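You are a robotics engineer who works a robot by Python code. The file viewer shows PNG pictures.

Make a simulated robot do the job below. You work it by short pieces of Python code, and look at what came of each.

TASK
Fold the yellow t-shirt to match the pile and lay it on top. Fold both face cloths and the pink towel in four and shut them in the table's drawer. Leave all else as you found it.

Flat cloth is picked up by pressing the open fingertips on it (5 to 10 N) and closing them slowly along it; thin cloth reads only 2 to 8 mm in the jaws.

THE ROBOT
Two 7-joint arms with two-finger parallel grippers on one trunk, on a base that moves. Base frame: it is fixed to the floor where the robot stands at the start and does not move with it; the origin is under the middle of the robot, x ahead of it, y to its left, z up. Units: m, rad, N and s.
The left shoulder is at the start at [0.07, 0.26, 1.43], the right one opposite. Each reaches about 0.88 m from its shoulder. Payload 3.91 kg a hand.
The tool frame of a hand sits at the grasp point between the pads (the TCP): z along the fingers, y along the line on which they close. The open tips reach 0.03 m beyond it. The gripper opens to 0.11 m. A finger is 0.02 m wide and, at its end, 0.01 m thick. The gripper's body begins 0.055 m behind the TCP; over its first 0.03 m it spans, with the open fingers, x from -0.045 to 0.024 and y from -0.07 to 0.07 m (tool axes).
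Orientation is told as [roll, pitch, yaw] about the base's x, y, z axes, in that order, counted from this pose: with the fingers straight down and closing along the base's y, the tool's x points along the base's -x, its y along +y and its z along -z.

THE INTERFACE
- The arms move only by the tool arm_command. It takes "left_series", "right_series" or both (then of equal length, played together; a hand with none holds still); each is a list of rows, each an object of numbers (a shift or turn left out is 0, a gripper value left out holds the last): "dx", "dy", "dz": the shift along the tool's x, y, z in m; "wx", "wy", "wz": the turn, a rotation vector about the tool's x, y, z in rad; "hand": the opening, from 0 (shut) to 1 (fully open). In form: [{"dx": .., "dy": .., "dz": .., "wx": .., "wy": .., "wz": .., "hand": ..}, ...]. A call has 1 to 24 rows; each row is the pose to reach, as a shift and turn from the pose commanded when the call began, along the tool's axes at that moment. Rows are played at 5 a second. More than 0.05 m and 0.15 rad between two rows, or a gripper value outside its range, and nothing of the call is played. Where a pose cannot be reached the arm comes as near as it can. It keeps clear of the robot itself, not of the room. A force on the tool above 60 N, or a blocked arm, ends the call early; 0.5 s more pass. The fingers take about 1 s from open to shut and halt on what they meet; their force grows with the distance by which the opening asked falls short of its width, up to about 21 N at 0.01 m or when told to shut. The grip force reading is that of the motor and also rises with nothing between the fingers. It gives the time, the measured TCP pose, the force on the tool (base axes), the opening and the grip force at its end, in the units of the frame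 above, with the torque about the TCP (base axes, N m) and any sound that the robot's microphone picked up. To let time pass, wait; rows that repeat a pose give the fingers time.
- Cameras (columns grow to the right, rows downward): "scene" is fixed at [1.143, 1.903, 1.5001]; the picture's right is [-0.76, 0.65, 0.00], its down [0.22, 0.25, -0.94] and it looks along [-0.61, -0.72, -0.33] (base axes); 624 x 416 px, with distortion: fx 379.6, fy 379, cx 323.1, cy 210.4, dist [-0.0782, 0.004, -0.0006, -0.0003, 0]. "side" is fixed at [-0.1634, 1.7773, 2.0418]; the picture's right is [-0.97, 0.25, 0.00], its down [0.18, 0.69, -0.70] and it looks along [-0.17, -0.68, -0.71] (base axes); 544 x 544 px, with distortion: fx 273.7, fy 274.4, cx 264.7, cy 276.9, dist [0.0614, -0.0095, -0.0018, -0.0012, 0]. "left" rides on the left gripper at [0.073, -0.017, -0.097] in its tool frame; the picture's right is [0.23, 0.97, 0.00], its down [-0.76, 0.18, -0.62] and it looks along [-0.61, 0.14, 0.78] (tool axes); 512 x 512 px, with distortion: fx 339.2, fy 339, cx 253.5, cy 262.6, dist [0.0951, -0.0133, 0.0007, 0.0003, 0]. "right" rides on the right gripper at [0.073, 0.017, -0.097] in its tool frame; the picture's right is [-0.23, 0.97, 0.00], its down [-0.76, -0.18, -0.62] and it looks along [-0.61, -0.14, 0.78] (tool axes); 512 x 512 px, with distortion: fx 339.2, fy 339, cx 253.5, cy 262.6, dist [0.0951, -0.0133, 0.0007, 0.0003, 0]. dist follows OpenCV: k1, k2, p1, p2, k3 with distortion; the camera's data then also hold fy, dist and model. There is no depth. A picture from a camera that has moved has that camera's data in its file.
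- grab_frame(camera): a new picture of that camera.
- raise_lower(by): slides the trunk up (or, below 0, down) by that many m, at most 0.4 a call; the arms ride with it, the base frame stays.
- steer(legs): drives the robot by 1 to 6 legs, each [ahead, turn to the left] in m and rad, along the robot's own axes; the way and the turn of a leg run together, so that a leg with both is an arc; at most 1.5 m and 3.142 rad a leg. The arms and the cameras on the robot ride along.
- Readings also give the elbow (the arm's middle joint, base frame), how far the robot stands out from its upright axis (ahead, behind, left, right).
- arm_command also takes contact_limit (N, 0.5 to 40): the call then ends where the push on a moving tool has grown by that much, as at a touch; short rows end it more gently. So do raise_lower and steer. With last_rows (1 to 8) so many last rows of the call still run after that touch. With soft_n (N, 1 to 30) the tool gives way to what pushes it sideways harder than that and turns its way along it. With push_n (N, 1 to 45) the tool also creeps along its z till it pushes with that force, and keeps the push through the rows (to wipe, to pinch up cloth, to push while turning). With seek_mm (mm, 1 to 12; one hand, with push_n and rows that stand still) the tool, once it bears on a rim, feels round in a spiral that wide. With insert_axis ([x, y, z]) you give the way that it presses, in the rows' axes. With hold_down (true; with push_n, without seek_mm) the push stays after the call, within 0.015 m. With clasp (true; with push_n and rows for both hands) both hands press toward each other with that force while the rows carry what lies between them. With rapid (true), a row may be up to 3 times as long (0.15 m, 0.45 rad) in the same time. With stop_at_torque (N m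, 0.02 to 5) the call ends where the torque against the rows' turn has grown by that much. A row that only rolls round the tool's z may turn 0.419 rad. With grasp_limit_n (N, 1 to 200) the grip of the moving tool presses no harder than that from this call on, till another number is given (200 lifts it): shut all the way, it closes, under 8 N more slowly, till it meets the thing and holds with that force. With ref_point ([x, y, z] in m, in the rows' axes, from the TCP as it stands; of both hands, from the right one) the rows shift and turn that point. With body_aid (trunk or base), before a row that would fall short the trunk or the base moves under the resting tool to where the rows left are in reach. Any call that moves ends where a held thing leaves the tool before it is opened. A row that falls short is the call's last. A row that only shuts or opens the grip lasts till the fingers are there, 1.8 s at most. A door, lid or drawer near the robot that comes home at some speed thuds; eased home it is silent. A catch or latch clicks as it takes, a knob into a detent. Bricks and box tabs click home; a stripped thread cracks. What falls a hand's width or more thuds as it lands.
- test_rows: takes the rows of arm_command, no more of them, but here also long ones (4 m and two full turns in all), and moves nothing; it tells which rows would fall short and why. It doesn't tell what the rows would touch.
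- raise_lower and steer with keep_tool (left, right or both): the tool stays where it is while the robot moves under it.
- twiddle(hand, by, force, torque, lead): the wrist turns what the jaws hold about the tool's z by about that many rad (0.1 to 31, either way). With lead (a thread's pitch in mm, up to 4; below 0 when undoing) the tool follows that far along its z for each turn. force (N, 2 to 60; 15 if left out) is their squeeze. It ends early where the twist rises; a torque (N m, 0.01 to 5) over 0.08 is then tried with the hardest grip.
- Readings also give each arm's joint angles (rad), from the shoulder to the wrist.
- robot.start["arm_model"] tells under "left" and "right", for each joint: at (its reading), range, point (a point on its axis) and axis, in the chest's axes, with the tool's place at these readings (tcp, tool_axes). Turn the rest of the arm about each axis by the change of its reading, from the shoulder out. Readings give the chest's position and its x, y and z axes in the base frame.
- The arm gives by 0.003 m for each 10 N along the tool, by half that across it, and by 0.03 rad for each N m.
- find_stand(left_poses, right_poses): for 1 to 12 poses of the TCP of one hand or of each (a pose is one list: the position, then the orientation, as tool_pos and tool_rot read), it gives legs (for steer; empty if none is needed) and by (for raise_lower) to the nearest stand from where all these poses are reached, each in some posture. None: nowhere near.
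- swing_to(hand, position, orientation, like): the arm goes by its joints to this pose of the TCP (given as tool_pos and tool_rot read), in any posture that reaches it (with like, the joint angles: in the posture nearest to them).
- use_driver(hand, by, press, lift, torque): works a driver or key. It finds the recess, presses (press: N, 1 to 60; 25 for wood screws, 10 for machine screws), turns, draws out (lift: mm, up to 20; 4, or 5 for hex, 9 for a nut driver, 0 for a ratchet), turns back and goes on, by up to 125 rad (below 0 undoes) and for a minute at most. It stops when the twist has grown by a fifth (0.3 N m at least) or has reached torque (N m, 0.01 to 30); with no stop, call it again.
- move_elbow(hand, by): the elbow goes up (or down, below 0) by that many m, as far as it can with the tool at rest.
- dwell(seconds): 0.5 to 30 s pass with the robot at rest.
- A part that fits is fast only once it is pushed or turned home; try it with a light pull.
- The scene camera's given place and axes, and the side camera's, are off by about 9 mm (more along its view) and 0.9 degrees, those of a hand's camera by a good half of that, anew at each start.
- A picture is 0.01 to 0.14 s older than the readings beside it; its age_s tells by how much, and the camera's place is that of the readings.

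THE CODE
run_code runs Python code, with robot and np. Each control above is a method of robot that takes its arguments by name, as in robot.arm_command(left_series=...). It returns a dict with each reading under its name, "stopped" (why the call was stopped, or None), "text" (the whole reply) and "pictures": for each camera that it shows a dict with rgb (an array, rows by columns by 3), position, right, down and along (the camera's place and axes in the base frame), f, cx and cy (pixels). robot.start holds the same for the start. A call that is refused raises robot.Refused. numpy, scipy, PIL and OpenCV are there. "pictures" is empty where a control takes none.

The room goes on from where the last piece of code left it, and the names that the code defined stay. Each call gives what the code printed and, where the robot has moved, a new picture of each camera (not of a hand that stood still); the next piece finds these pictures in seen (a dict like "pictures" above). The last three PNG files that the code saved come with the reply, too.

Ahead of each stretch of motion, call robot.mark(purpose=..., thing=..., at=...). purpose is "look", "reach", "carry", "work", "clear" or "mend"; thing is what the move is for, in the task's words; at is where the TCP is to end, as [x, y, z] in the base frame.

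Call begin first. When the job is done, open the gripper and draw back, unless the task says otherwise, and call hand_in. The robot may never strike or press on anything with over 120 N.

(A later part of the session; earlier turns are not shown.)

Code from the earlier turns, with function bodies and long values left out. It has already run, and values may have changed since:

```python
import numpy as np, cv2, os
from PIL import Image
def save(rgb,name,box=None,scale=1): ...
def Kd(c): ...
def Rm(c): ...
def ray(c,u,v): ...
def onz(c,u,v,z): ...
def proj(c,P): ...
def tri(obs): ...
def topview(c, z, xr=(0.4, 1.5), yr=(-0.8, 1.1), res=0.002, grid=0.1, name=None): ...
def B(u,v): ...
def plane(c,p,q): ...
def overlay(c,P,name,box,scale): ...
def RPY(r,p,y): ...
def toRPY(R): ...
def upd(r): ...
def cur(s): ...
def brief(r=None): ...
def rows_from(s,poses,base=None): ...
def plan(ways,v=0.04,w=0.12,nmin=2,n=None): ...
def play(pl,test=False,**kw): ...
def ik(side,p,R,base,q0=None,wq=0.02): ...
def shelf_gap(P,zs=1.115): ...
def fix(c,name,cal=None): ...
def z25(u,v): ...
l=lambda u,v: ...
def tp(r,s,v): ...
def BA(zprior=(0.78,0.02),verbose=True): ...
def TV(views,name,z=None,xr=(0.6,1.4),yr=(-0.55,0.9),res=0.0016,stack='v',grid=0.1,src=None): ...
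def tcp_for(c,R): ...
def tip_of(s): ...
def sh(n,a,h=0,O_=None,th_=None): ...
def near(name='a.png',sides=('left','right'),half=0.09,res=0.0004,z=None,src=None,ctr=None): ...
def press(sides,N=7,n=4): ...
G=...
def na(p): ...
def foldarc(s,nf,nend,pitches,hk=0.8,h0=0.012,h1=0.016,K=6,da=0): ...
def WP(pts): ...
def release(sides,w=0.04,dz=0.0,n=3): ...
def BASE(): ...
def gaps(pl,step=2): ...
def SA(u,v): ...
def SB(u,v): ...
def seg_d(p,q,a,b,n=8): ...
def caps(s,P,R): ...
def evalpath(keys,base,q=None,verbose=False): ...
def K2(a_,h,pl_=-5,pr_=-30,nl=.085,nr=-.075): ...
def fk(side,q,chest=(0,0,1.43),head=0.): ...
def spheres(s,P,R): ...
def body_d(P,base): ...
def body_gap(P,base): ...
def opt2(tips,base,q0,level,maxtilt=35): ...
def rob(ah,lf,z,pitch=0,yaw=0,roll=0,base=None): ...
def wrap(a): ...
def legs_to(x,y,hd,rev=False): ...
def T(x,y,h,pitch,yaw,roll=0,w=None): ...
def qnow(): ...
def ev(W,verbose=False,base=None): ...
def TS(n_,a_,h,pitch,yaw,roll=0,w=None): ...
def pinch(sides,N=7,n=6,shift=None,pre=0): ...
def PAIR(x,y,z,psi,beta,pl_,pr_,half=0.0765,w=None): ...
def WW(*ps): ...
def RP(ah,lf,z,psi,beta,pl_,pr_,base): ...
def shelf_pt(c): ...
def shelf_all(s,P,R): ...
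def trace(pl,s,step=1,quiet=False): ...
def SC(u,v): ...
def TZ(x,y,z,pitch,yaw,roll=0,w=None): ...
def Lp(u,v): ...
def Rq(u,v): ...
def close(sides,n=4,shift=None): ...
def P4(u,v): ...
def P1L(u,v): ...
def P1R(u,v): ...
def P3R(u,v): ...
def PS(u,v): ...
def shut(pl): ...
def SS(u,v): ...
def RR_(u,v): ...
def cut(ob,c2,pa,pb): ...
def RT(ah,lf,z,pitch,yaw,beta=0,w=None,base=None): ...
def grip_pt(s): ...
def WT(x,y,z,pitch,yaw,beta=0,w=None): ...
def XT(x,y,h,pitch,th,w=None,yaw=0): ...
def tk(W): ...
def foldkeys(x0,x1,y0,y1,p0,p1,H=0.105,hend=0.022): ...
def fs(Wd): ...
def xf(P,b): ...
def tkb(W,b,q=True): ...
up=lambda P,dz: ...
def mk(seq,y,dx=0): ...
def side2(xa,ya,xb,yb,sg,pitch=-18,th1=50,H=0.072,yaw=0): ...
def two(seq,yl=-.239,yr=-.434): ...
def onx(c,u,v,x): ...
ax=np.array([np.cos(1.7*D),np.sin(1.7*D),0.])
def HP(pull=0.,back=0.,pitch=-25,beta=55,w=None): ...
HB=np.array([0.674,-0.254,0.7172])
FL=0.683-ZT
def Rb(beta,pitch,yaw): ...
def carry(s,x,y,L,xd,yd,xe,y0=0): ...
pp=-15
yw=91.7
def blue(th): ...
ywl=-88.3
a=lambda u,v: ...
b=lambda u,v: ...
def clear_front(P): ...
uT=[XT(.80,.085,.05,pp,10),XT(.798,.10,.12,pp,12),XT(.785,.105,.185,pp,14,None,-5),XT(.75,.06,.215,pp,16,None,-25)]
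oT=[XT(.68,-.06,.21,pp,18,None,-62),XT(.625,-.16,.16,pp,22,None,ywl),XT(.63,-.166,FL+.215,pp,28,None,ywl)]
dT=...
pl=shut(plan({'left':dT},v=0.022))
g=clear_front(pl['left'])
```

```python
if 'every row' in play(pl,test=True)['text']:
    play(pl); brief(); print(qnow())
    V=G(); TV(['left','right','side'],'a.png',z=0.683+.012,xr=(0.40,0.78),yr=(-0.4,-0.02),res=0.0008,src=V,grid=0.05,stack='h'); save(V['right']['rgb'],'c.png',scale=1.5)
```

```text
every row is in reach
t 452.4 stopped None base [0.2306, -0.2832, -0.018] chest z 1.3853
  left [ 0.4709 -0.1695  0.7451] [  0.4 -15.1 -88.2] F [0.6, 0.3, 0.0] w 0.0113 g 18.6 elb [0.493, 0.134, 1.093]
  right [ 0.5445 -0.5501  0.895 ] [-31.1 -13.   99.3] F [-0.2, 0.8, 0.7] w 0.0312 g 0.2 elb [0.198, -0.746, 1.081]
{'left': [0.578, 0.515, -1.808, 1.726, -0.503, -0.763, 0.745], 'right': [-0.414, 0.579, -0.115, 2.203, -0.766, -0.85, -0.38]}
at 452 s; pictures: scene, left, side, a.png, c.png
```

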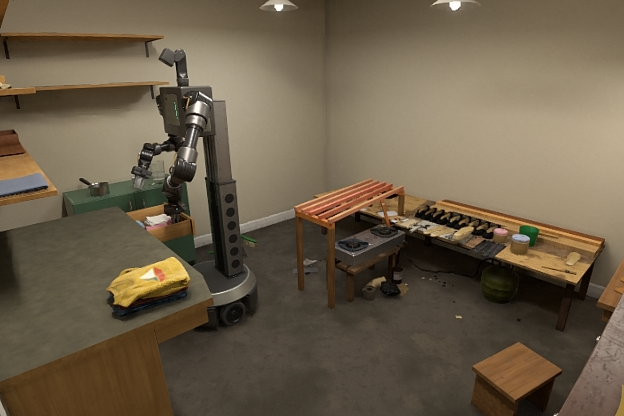

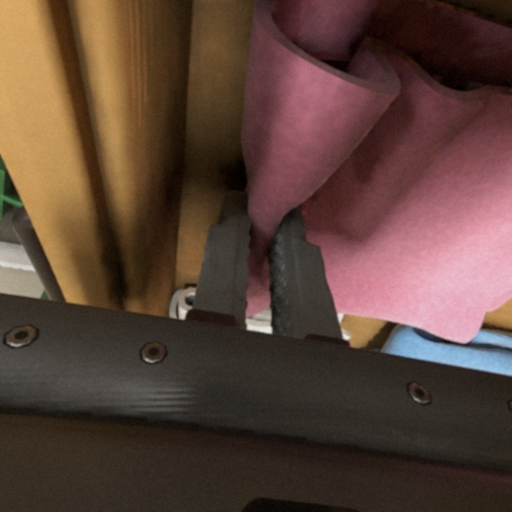

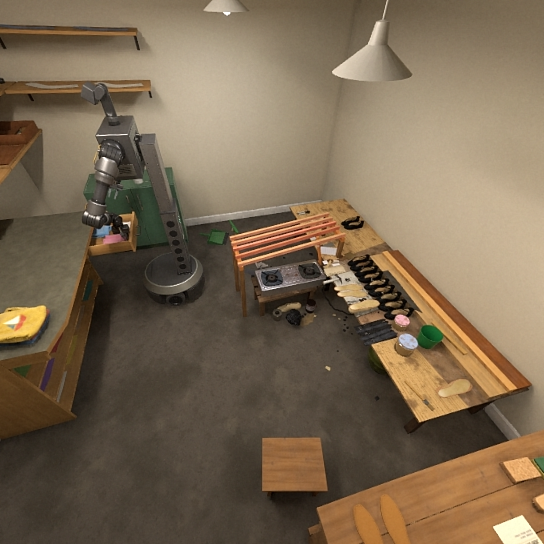

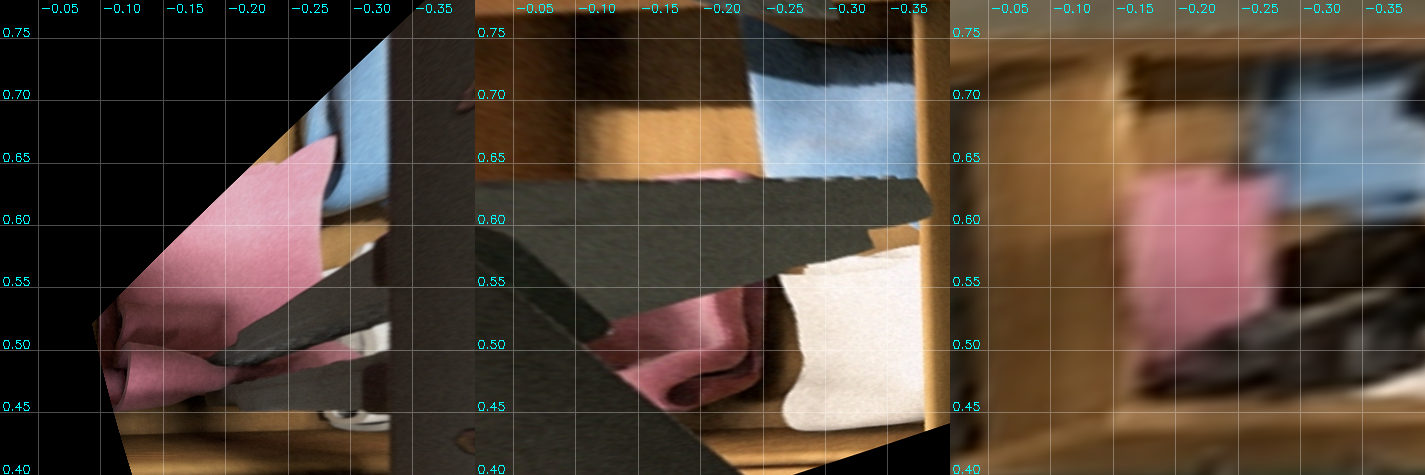

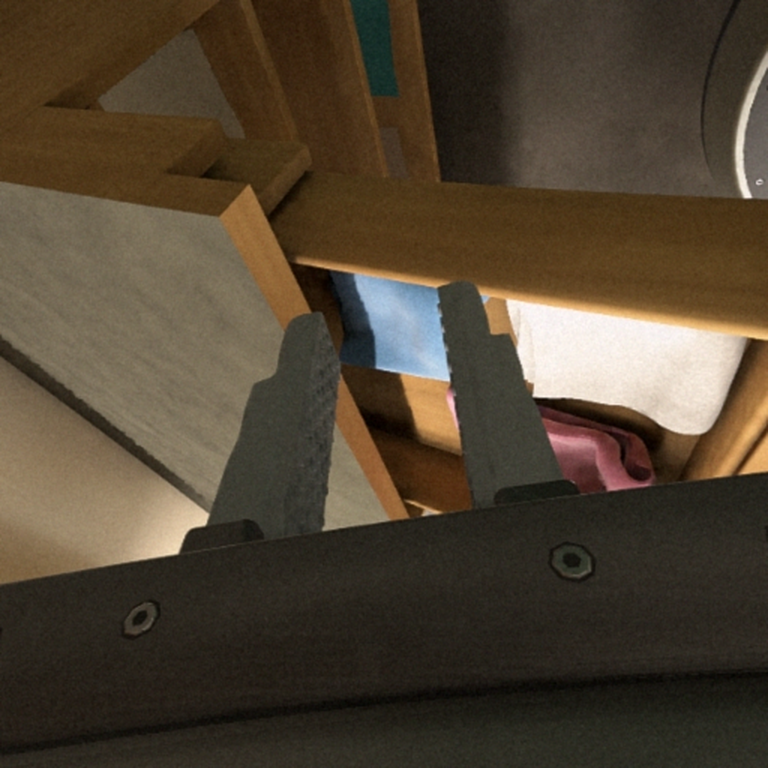

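```python
O=[XT(.478,-.169,FL+.036,pp,0,.028,ywl),XT(.48,-.168,FL+.07,pp,2,.032,ywl),XT(.49,-.15,FL+.14,-12,6,.04,ywl),XT(.52,-.10,FL+.20,-8,12,.04,ywl)]
pl=plan({'left':O},v=0.03)
print(clear_front(pl['left']))
if 'every row' in play(pl,test=True)['text']:
    robot.mark(purpose='clear',thing='pink towel',at=[float(v) for v in O[-1][0]])
    play(plan({'left':O[:1]},n=3))
    play(plan({'left':O[1:]},v=0.03)); brief(); print(qnow())
    V=G(); TV(['left','right','side'],'a.png',z=0.683+.012,xr=(0.40,0.78),yr=(-0.48,-0.02),res=0.0009,src=V,grid=0.05,stack='h'); save(V['left']['rgb'],'c.png',box=(0,0,512,330),scale=2.5)
    save(V['scene']['rgb'],'b.png',box=(120,195,200,255),scale=12)
```

```text
0.0148
every row is in reach
t 455.6 stopped None base [0.2306, -0.2832, -0.018] chest z 1.3848
  left [ 0.514  -0.1043  0.9138] [ 12.   -7.6 -90. ] F [0.3, -0.4, -0.5] w 0.0407 g 0.0 elb [0.606, 0.127, 1.203]
  right [ 0.5444 -0.55    0.8947] [-31.1 -13.   99.3] F [-0.3, 0.8, 0.7] w 0.0312 g 0.0 elb [0.198, -0.746, 1.081]
{'left': [1.058, 0.494, -2.009, 2.328, -1.274, -1.031, 1.799], 'right': [-0.414, 0.581, -0.115, 2.203, -0.768, -0.852, -0.377]}
at 456 s; pictures: scene, left, side, a.png, c.png, b.png
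```

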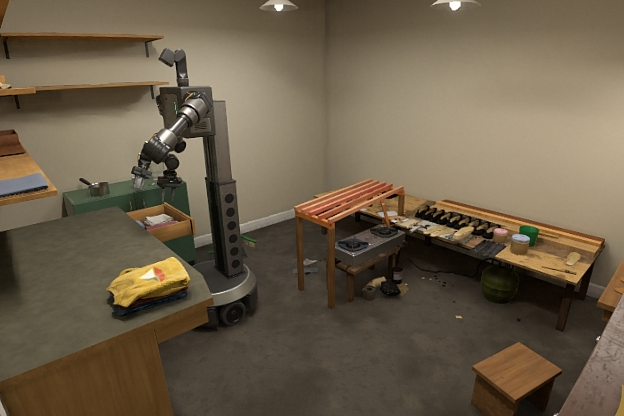

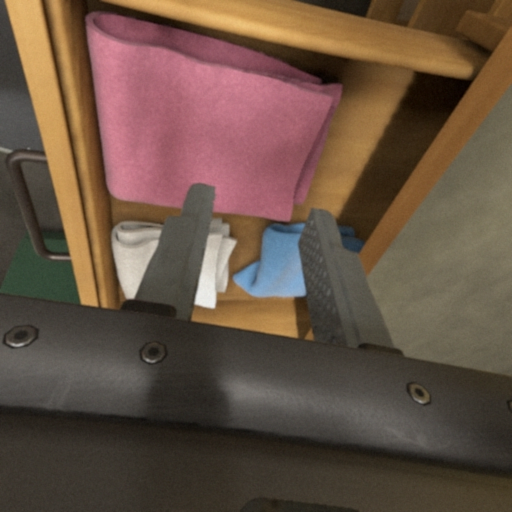

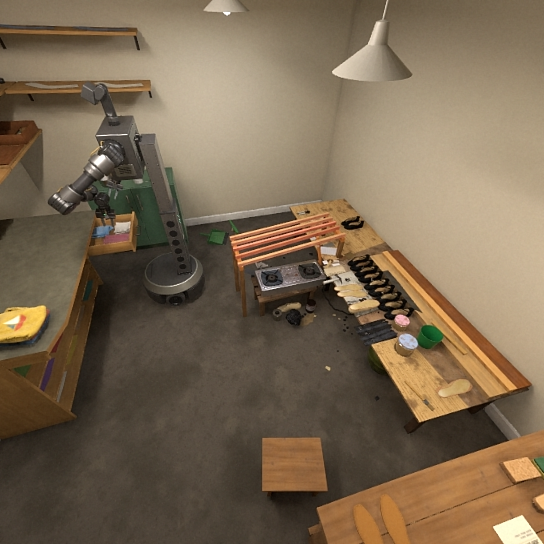

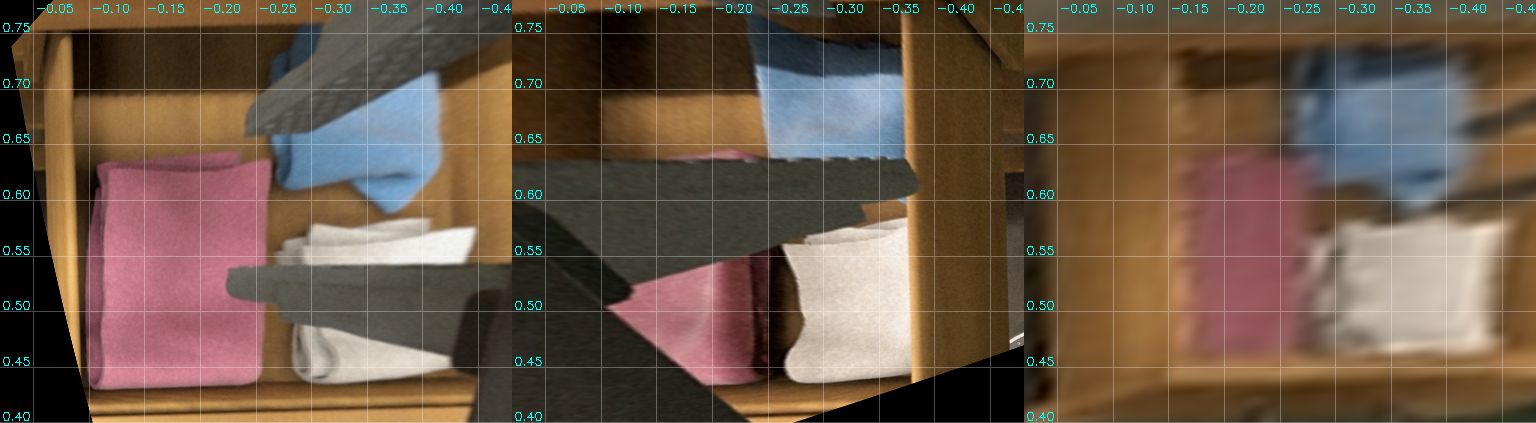

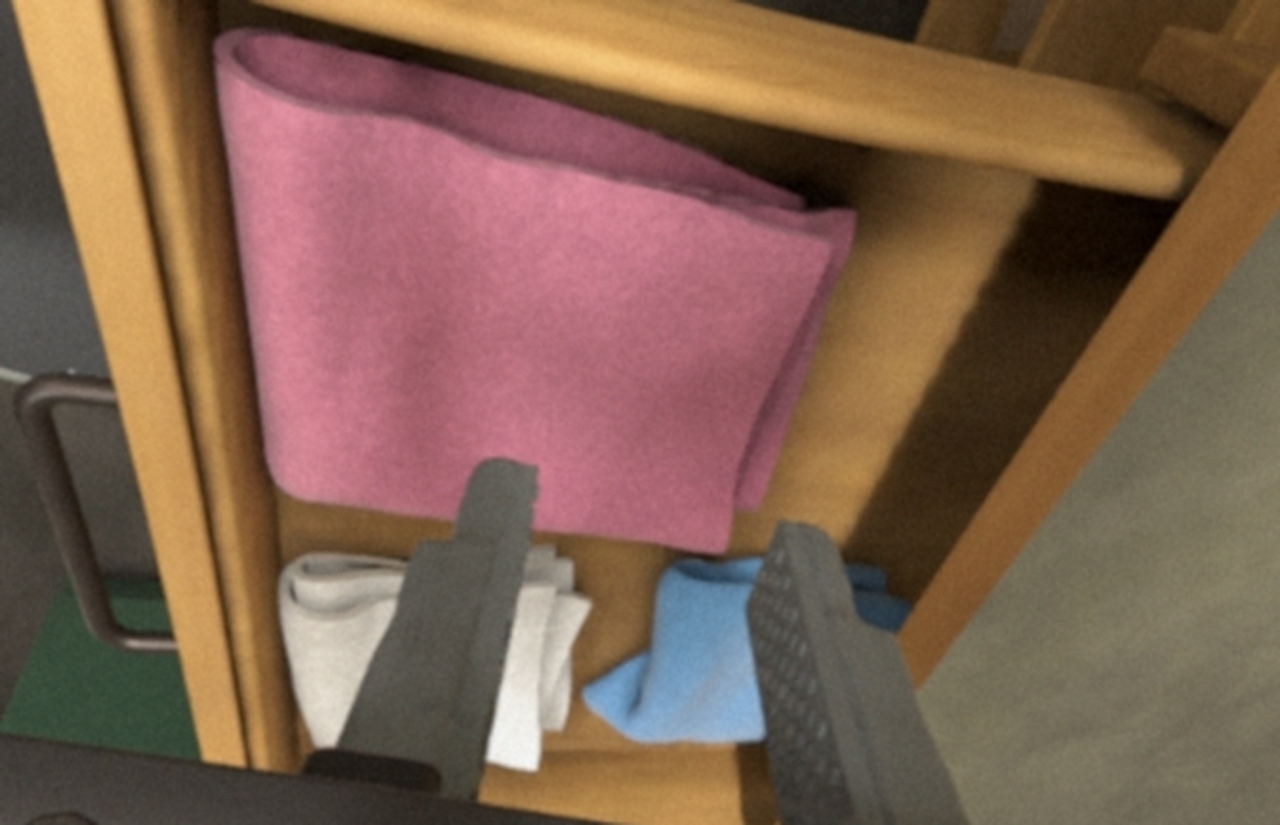

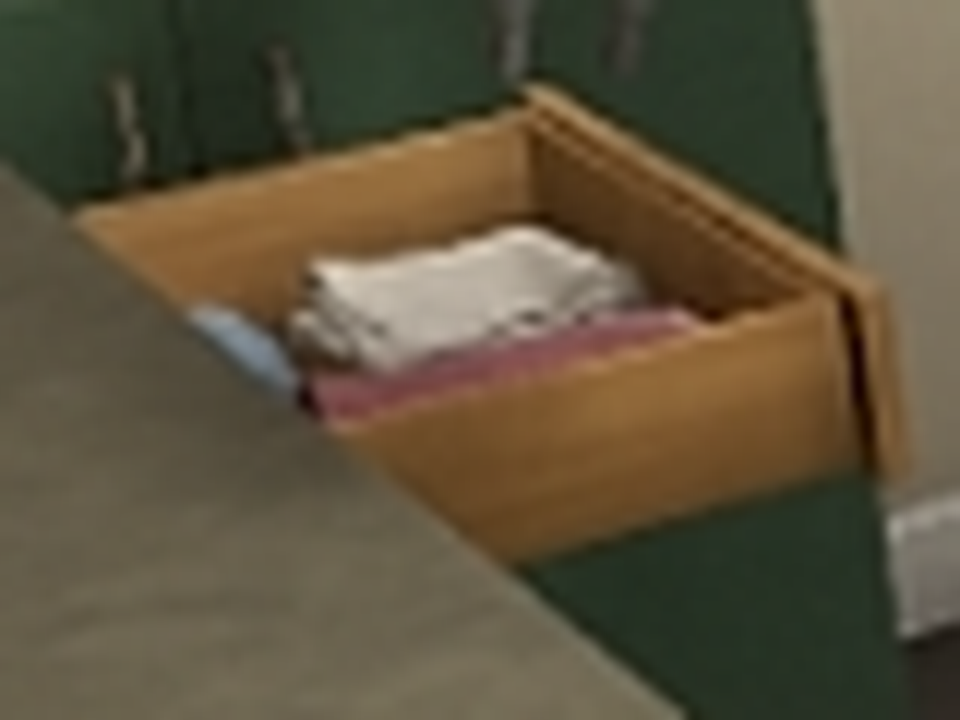

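```python
save(V['left']['rgb'],'a.png',box=(200,190,380,320),scale=7)
save(V['scene']['rgb'],'b.png',box=(95,245,205,330),scale=10)
save(V['side']['rgb'],'c.png',box=(0,290,70,360),scale=13)
```

```text
at 456 s; pictures: a.png, b.png, c.png
```

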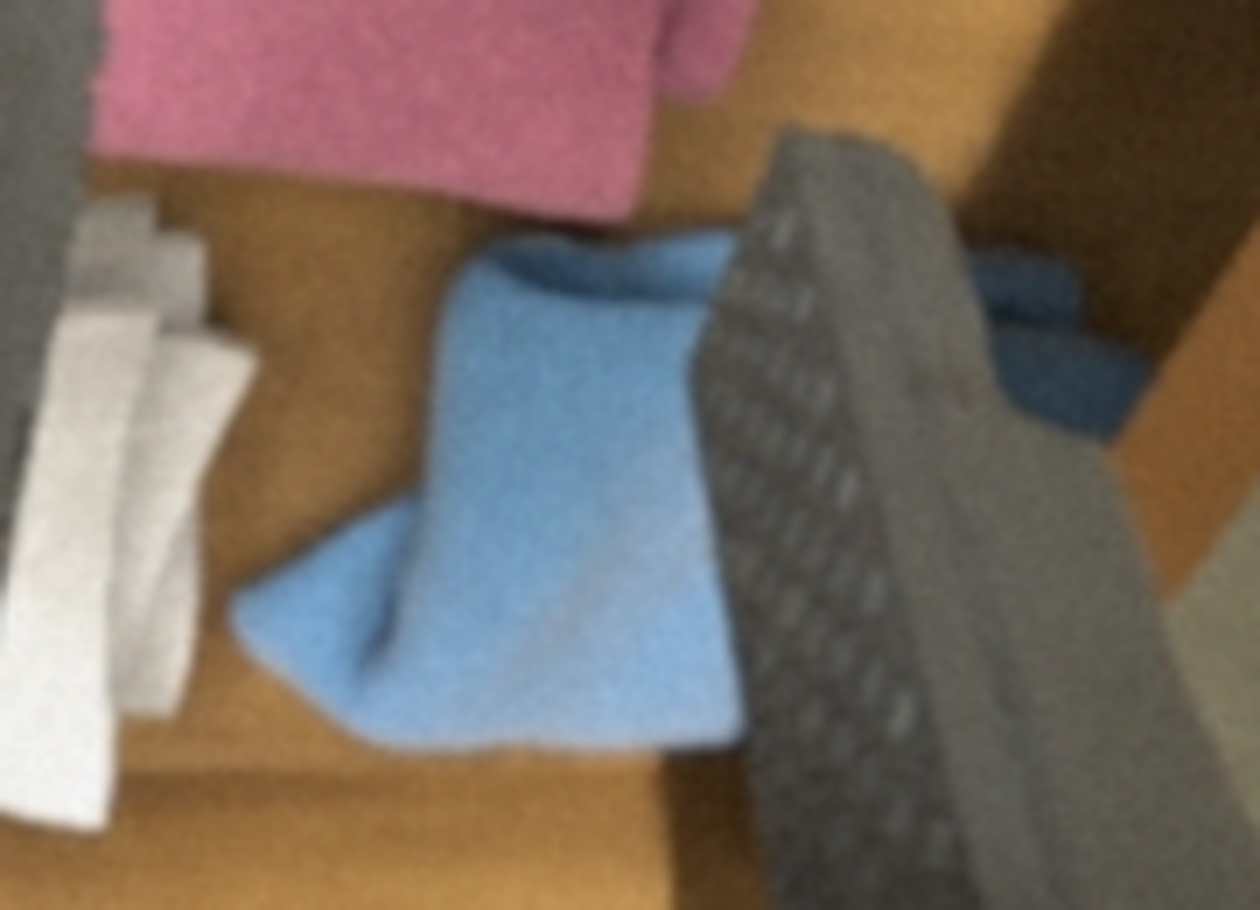

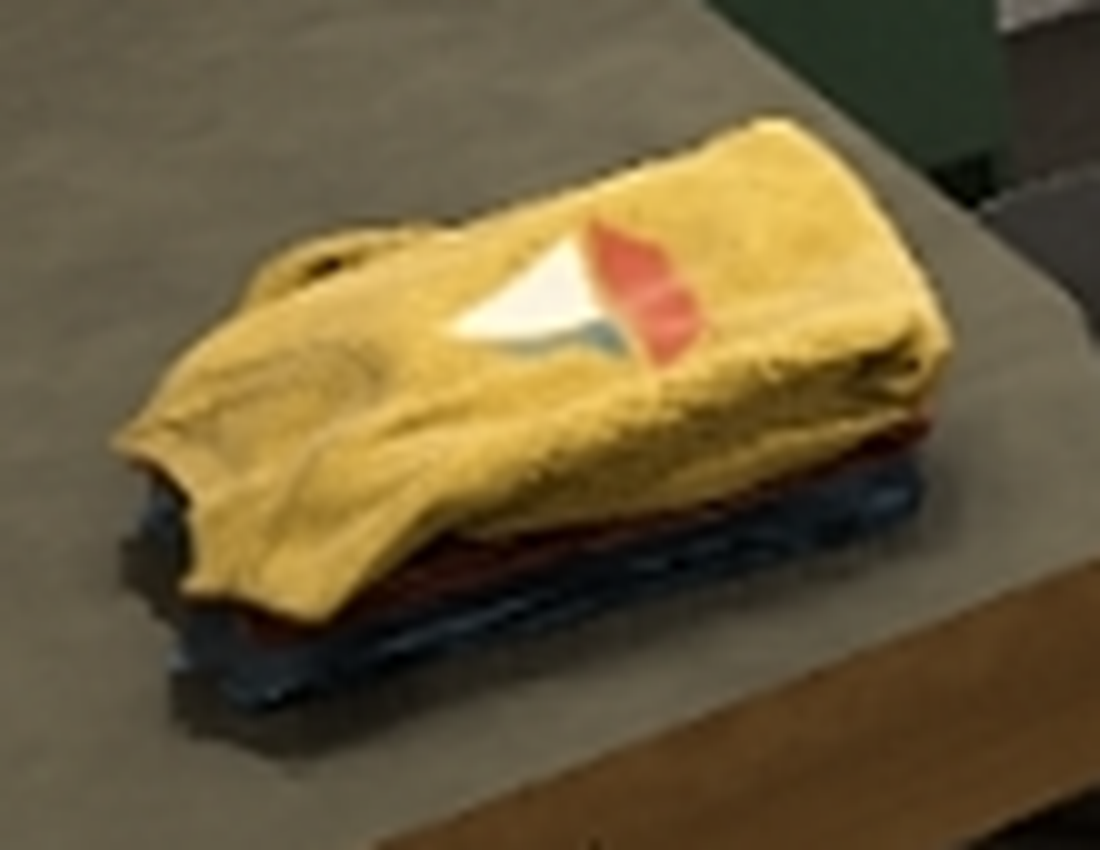

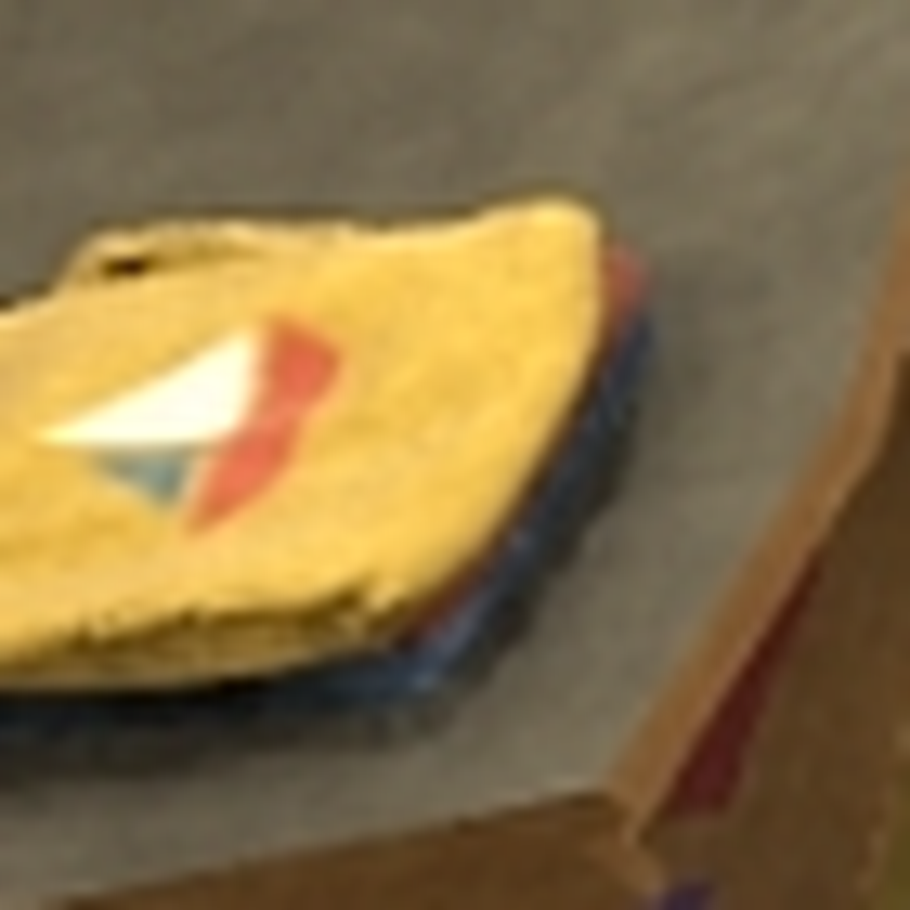

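```python
cL=fix(V['left'],'left')
print([onz(cL,u,v,0.7172).round(4) for u,v in ((14,172),(26,215),(38,247))])
def HQ(pull,beta,pitch,back=0.,w=None,dy=-0.01):
    p,R,_=HP(pull,back,pitch,beta,w); return (p+np.array([-ax[1],ax[0],0])*dy,R,w)
PUL=0.305
for b0_,pt in ((35,-35),(40,-35),(35,-28)):
    W=[XT(.43,-.50,FL+.16,-25,-32,.028,yw),HQ(PUL,b0_,pt,.09,.028),HQ(PUL,b0_,pt,.001,.026),HQ(.2,b0_+8,pt),HQ(.1,53,pt),HQ(.03,56,pt),HQ(-0.003,56,pt),HQ(0,56,pt,.06),HQ(0.08,50,pt,.12)]
    print(b0_,pt,tkb({'right':W,'left':[XT(.52,.05,.12,-15,15,None,-75)]},BASE()),ev({'right':W}))
```

```text
[array([ 0.3696, -0.2207,  0.7172]), array([ 0.369 , -0.2668,  0.7172]), array([ 0.3713, -0.3084,  0.7172])]
35 -35 every row is in reach {'err': 0.0, 'arms': 9.0, 'body': 0.017, 'shelf': 0.567, 'q6': -0.536, 'q4': 0.911}
40 -35 every row is in reach {'err': 0.0, 'arms': 9.0, 'body': 0.01, 'shelf': 0.567, 'q6': -0.536, 'q4': 0.91}
35 -28 every row is in reach {'err': 0.0, 'arms': 9.0, 'body': -0.005, 'shelf': 0.571, 'q6': -0.536, 'q4': 0.967}
at 456 s; pictures: scene, side
```

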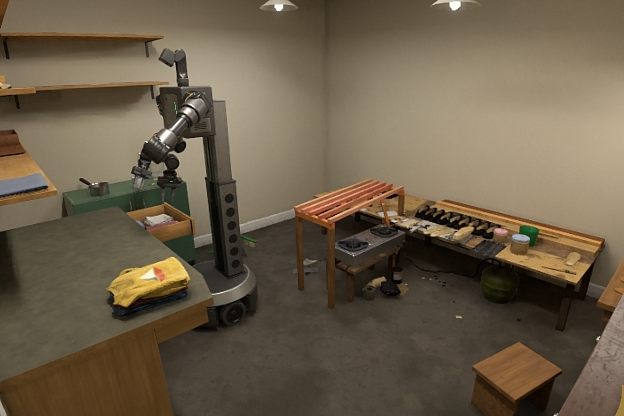

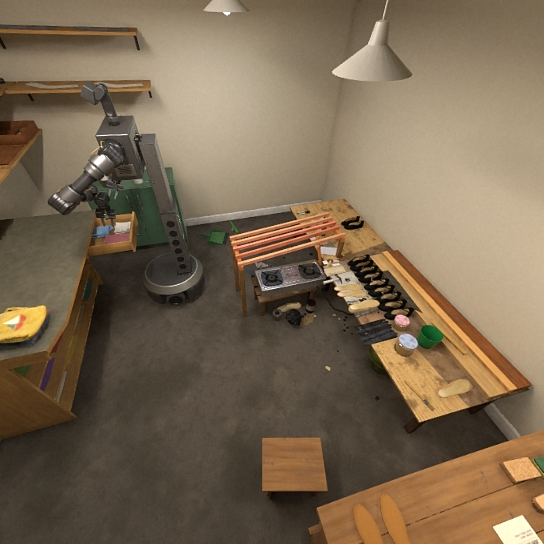

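```python
pt=-30
A=[XT(.42,-.49,FL+.165,-24,-34,.028,yw),HQ(PUL,40,pt,.10,.028),HQ(PUL,40,pt,.035,.026)]
Pk=[HQ(PUL,40,pt,.002,.024),HQ(.2,48,pt,.002),HQ(.1,57,pt,.002),HQ(.03,62,pt,.002),HQ(-0.005,62,pt,.002),HQ(0,62,pt,.06),HQ(0.08,50,pt,.12)]
pl=plan({'right':A},v=0.03)
def gap_panel(P,pull):
    m=9;x0=0.71-pull-0.003
    for p,R,h in P:
        pts=np.array([p+R@[x,y,z] for x in(-.045,.024) for y in np.linspace(-.07,.07,15) for z in(-.055,-.085)]+[p+R@[x,y,z] for x in(-.01,.01) for y in(-.023,.023) for z in np.linspace(-.055,.03,9)]+[p+R@(np.array([.073,.017,-.097])+.02*np.array(e)) for e in np.vstack([np.eye(3),-np.eye(3)])])
        d=np.stack([np.maximum(x0-pts[:,0],0),np.maximum(np.maximum(-.47-pts[:,1],pts[:,1]+.05),0),np.maximum(pts[:,2]-.768,0)],1);m=min(m,np.linalg.norm(d,axis=1).min())
    return round(m,4)
g=gap_panel(pl['right'],PUL);print(g,gap_panel(Pk[:1],PUL))
if g>0.012 and tk({'right':A+Pk}) and 'every row' in play(pl,test=True)['text']:
    robot.mark(purpose='reach',thing='drawer',at=[float(v) for v in Pk[0][0]])
    play(pl); brief(); print(qnow())
    V=G('right'); c=fix(V['right'],'right'); im=np.ascontiguousarray(V['right']['rgb']).copy()
    for dy in (-.04,-.01,.03):
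        u=proj(c,np.array([HB-ax*PUL+np.array([-ax[1],ax[0],0])*dy]))[0]; cv2.circle(im,(int(u[0]),int(u[1])),3,(255,0,0),1)
    save(im,'a.png',scale=2)
```

```text
0.0218 0.0039
every row is in reach
every row is in reach
t 459.8 stopped None base [0.2306, -0.2832, -0.018] chest z 1.3848
  left [ 0.5139 -0.1043  0.9136] [ 11.9  -7.5 -90.1] F [0.4, -0.7, -0.3] w 0.0407 g 0.1 elb [0.607, 0.127, 1.203]
  right [ 0.3422 -0.2982  0.7504] [-43.8 -22.2 111.9] F [-0.1, 1.1, 1.2] w 0.0252 g 0.0 elb [0.053, -0.503, 1.1]
{'left': [1.058, 0.494, -2.009, 2.327, -1.276, -1.03, 1.799], 'right': [-0.794, -0.072, -0.3, 1.567, -0.243, -0.122, -1.625]}
at 460 s; pictures: scene, right, side, a.png
```

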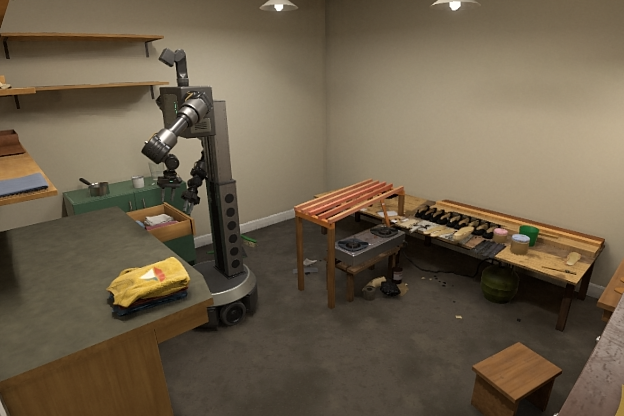

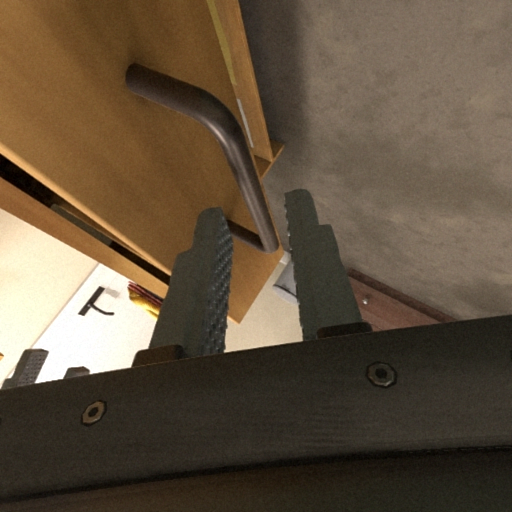

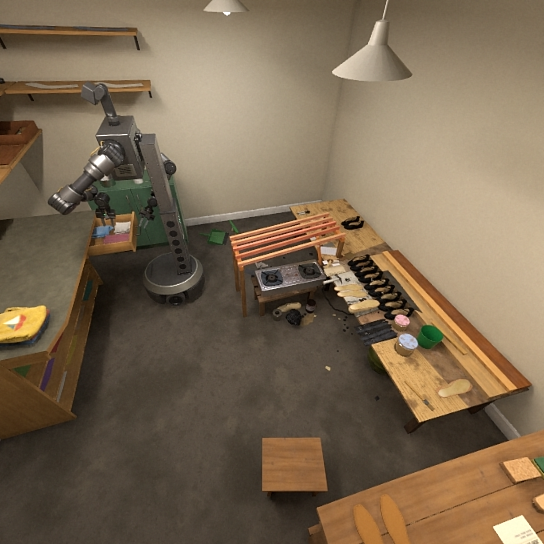

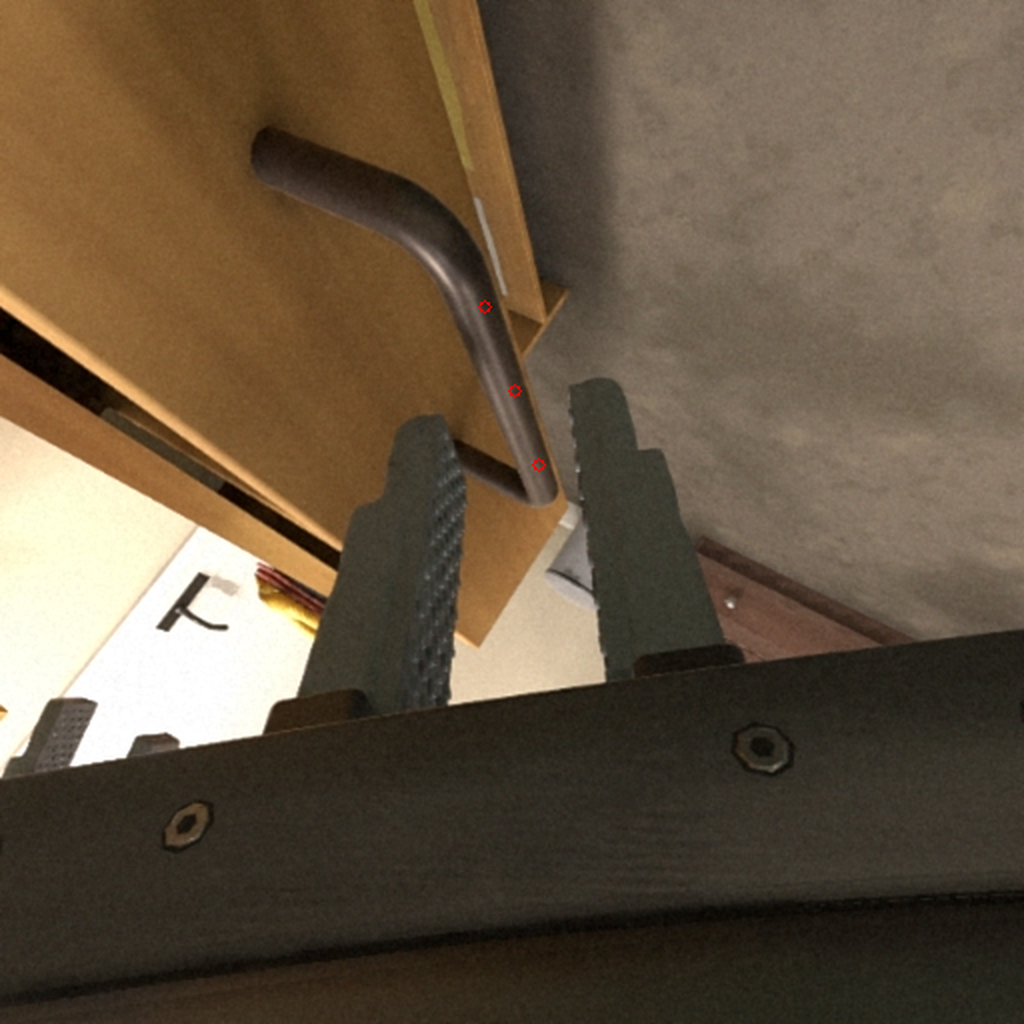

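```python
play(plan({'right':[HQ(PUL,40,pt,.003,.023)]},v=0.015,n=4))
r=upd(robot.arm_command(right_series=[dict(hand=0.),dict(hand=0.)]))
print(r['right_grip_width'],r['right_grasp_force'],r['right_contact_force'])
if 0.006<r['right_grip_width']<0.014:
    P=[HQ(.2,48,pt,.003),HQ(.1,57,pt,.003),HQ(.035,62,pt,.003)]
    robot.mark(purpose='work',thing='drawer',at=[float(v) for v in HQ(0,62,pt,.003)[0]])
    r=play(shut(plan({'right':P},v=0.018))); print(r['right_contact_force'],r['stopped'])
    V1=G('left'); save(V1['left']['rgb'],'b.png')
    if not r['stopped']:
        R=cur('right')[1]; d=R.T@ax
        s=np.cumsum([.006]*4+[.004]*3+[.003]*4)
        r=upd(robot.arm_command(right_series=[dict(dx=float(d[0]*k),dy=float(d[1]*k),dz=float(d[2]*k),hand=0.) for k in s],contact_limit=14))
        print([l for l in r['text'].split('\n') if 'sound' in l or 'stopped' in l]); brief()
        print('bar at',cur('right')[0]+0.017*cur('right')[1][:,2])
```

```text
0.0098 21.4 [2.6, 1.2, 4.7]
  miss right 0.0082 0.012
[-11.2, -1.9, 6.8] None
[]
t 469.3 stopped None base [0.2305, -0.2832, -0.018] chest z 1.3855
  left [ 0.5124 -0.1044  0.9141] [ 12.   -7.5 -90.1] F [0.4, -0.6, -0.4] w 0.0407 g 0.1 elb [0.606, 0.128, 1.203]
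  right [ 0.663  -0.2722  0.7227] [-65.  -14.2 119.1] F [-17.2, -0.6, 4.6] w 0.0099 g 20.9 elb [0.333, -0.501, 1.01]
bar at [ 0.67559814 -0.26316212  0.71572837]
at 469 s; pictures: scene, right, side, b.png
```

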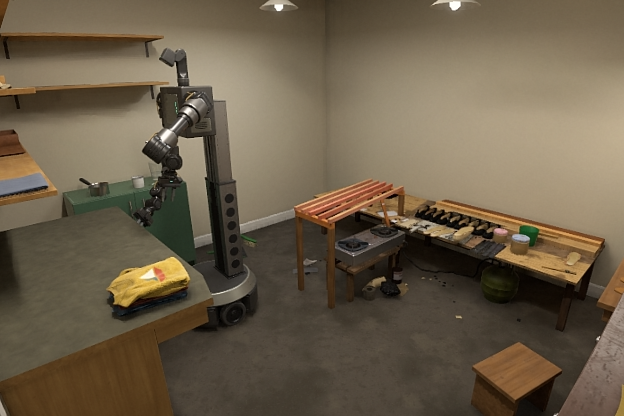

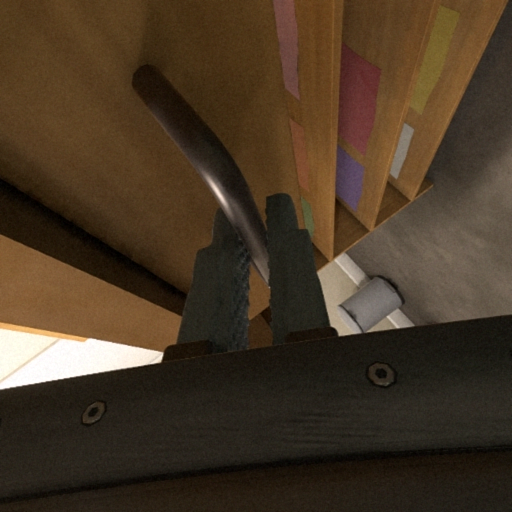

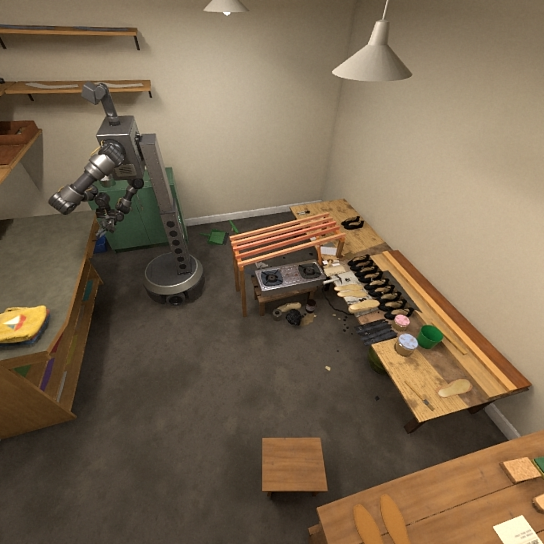

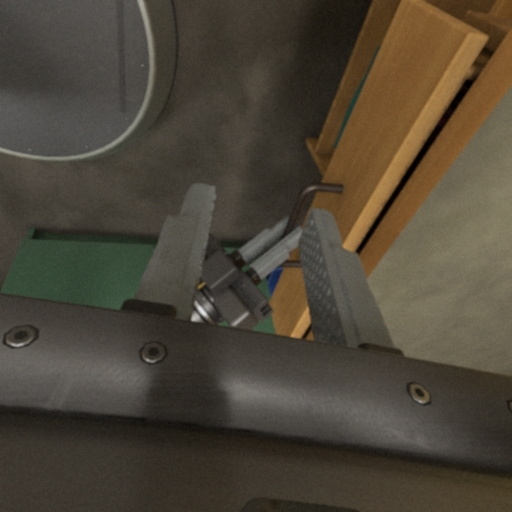

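```python
V=G(); cR=fix(V['right'],'right');cL=fix(V['left'],'left')
o=np.array(cR['position']);d=onz(cR,147,79,0.)-o
print('right post',(o+d*(-0.314-o[1])/d[1]).round(4),onz(cR,147,79,0.7172).round(4))
im=np.ascontiguousarray(V['left']['rgb']).copy()
for P in ([.709,-.1945,.7172],[.672,-.21,.7172]):
    u=proj(cL,np.array([P]))[0]; cv2.circle(im,(int(round(u[0])),int(round(u[1]))),2,(255,0,0),1)
save(im,'a.png',box=(250,0,512,340),scale=3)
```

```text
right post [ 0.7122 -0.314   0.7183] [ 0.7206 -0.3075  0.7172]
at 469 s; pictures: a.png
```

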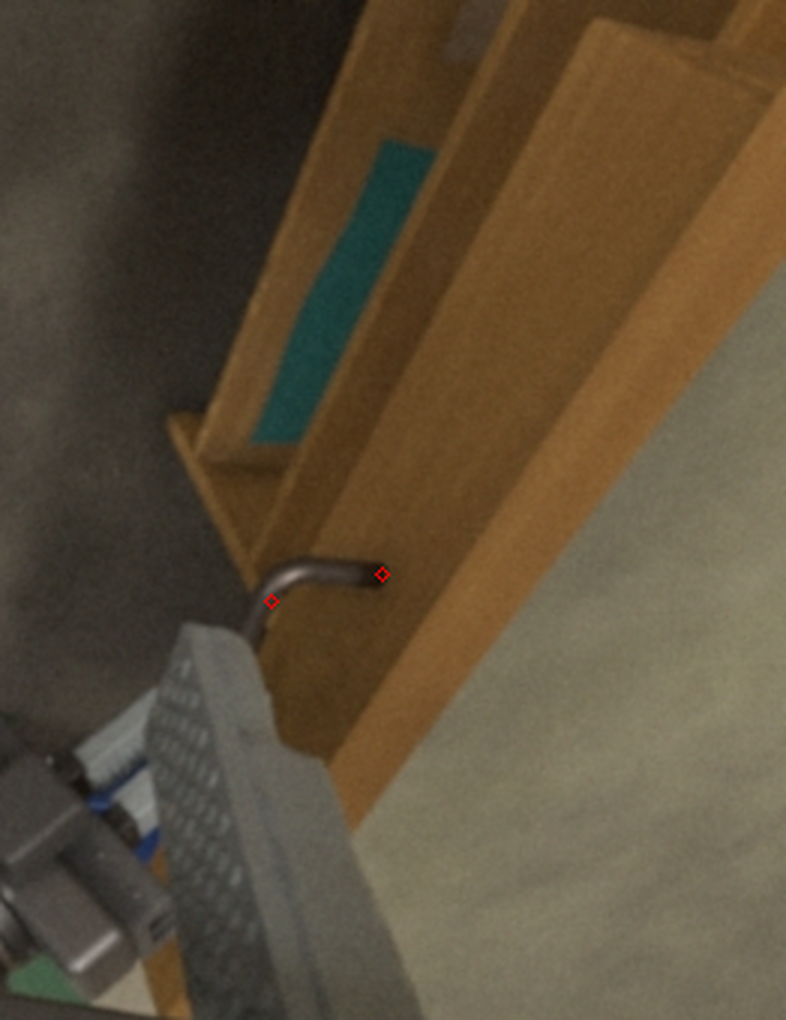

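```python
W=[HQ(0,62,pt,.05,.032),HQ(0.07,55,pt,.10,.06),(HQ(0.12,45,pt,.14)[0]+[0,-.03,.0],HQ(0.12,45,pt,.14)[1],.08)]
if tk({'right':W}):
    robot.mark(purpose='clear',thing='drawer',at=[float(v) for v in W[-1][0]])
    R=cur('right')[1]; d=-R.T@ax
    r=upd(robot.arm_command(right_series=[dict(dx=float(d[0]*k),dy=float(d[1]*k),dz=float(d[2]*k),hand=h) for k,h in ((.004,.12),(.008,.24),(.008,.24),(.008,.24))]))
    print(r['right_grip_width'],r['right_contact_force'])
    if r['right_grip_width']>0.018:
        play(plan({'right':W},v=0.03)); brief()
    V=G(); cL=fix(V['left'],'left');im=np.ascontiguousarray(V['left']['rgb']).copy()
    u=proj(cL,np.array([[.709,-.1945,.7172]]))[0]; cv2.circle(im,(int(round(u[0])),int(round(u[1]))),2,(255,0,0),1)
    save(im,'a.png',box=(250,0,512,340),scale=3)
    s0=robot.start['pictures']
    Image.fromarray(np.vstack([s0['scene']['rgb'],V['scene']['rgb']]).astype(np.uint8)).resize((936,1248),Image.LANCZOS).save('b.png')
    Image.fromarray(np.hstack([s0['side']['rgb'],V['side']['rgb']]).astype(np.uint8)).resize((1632,816),Image.LANCZOS).save('c.png')
```

```text
every row is in reach
0.0259 [0.0, 1.5, 1.0]
t 473.1 stopped None base [0.2306, -0.2832, -0.018] chest z 1.3852
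  left [ 0.5141 -0.1042  0.9135] [ 11.9  -7.5 -90.1] F [0.3, -0.6, 0.0] w 0.0407 g 0.2 elb [0.606, 0.128, 1.203]
  right [ 0.4623 -0.3777  0.8128] [-48.9 -20.8 113.6] F [0.2, 1.1, 0.7] w 0.0797 g 0.0 elb [0.11, -0.62, 1.066]
at 473 s; pictures: scene, right, side, a.png, b.png, c.png
```

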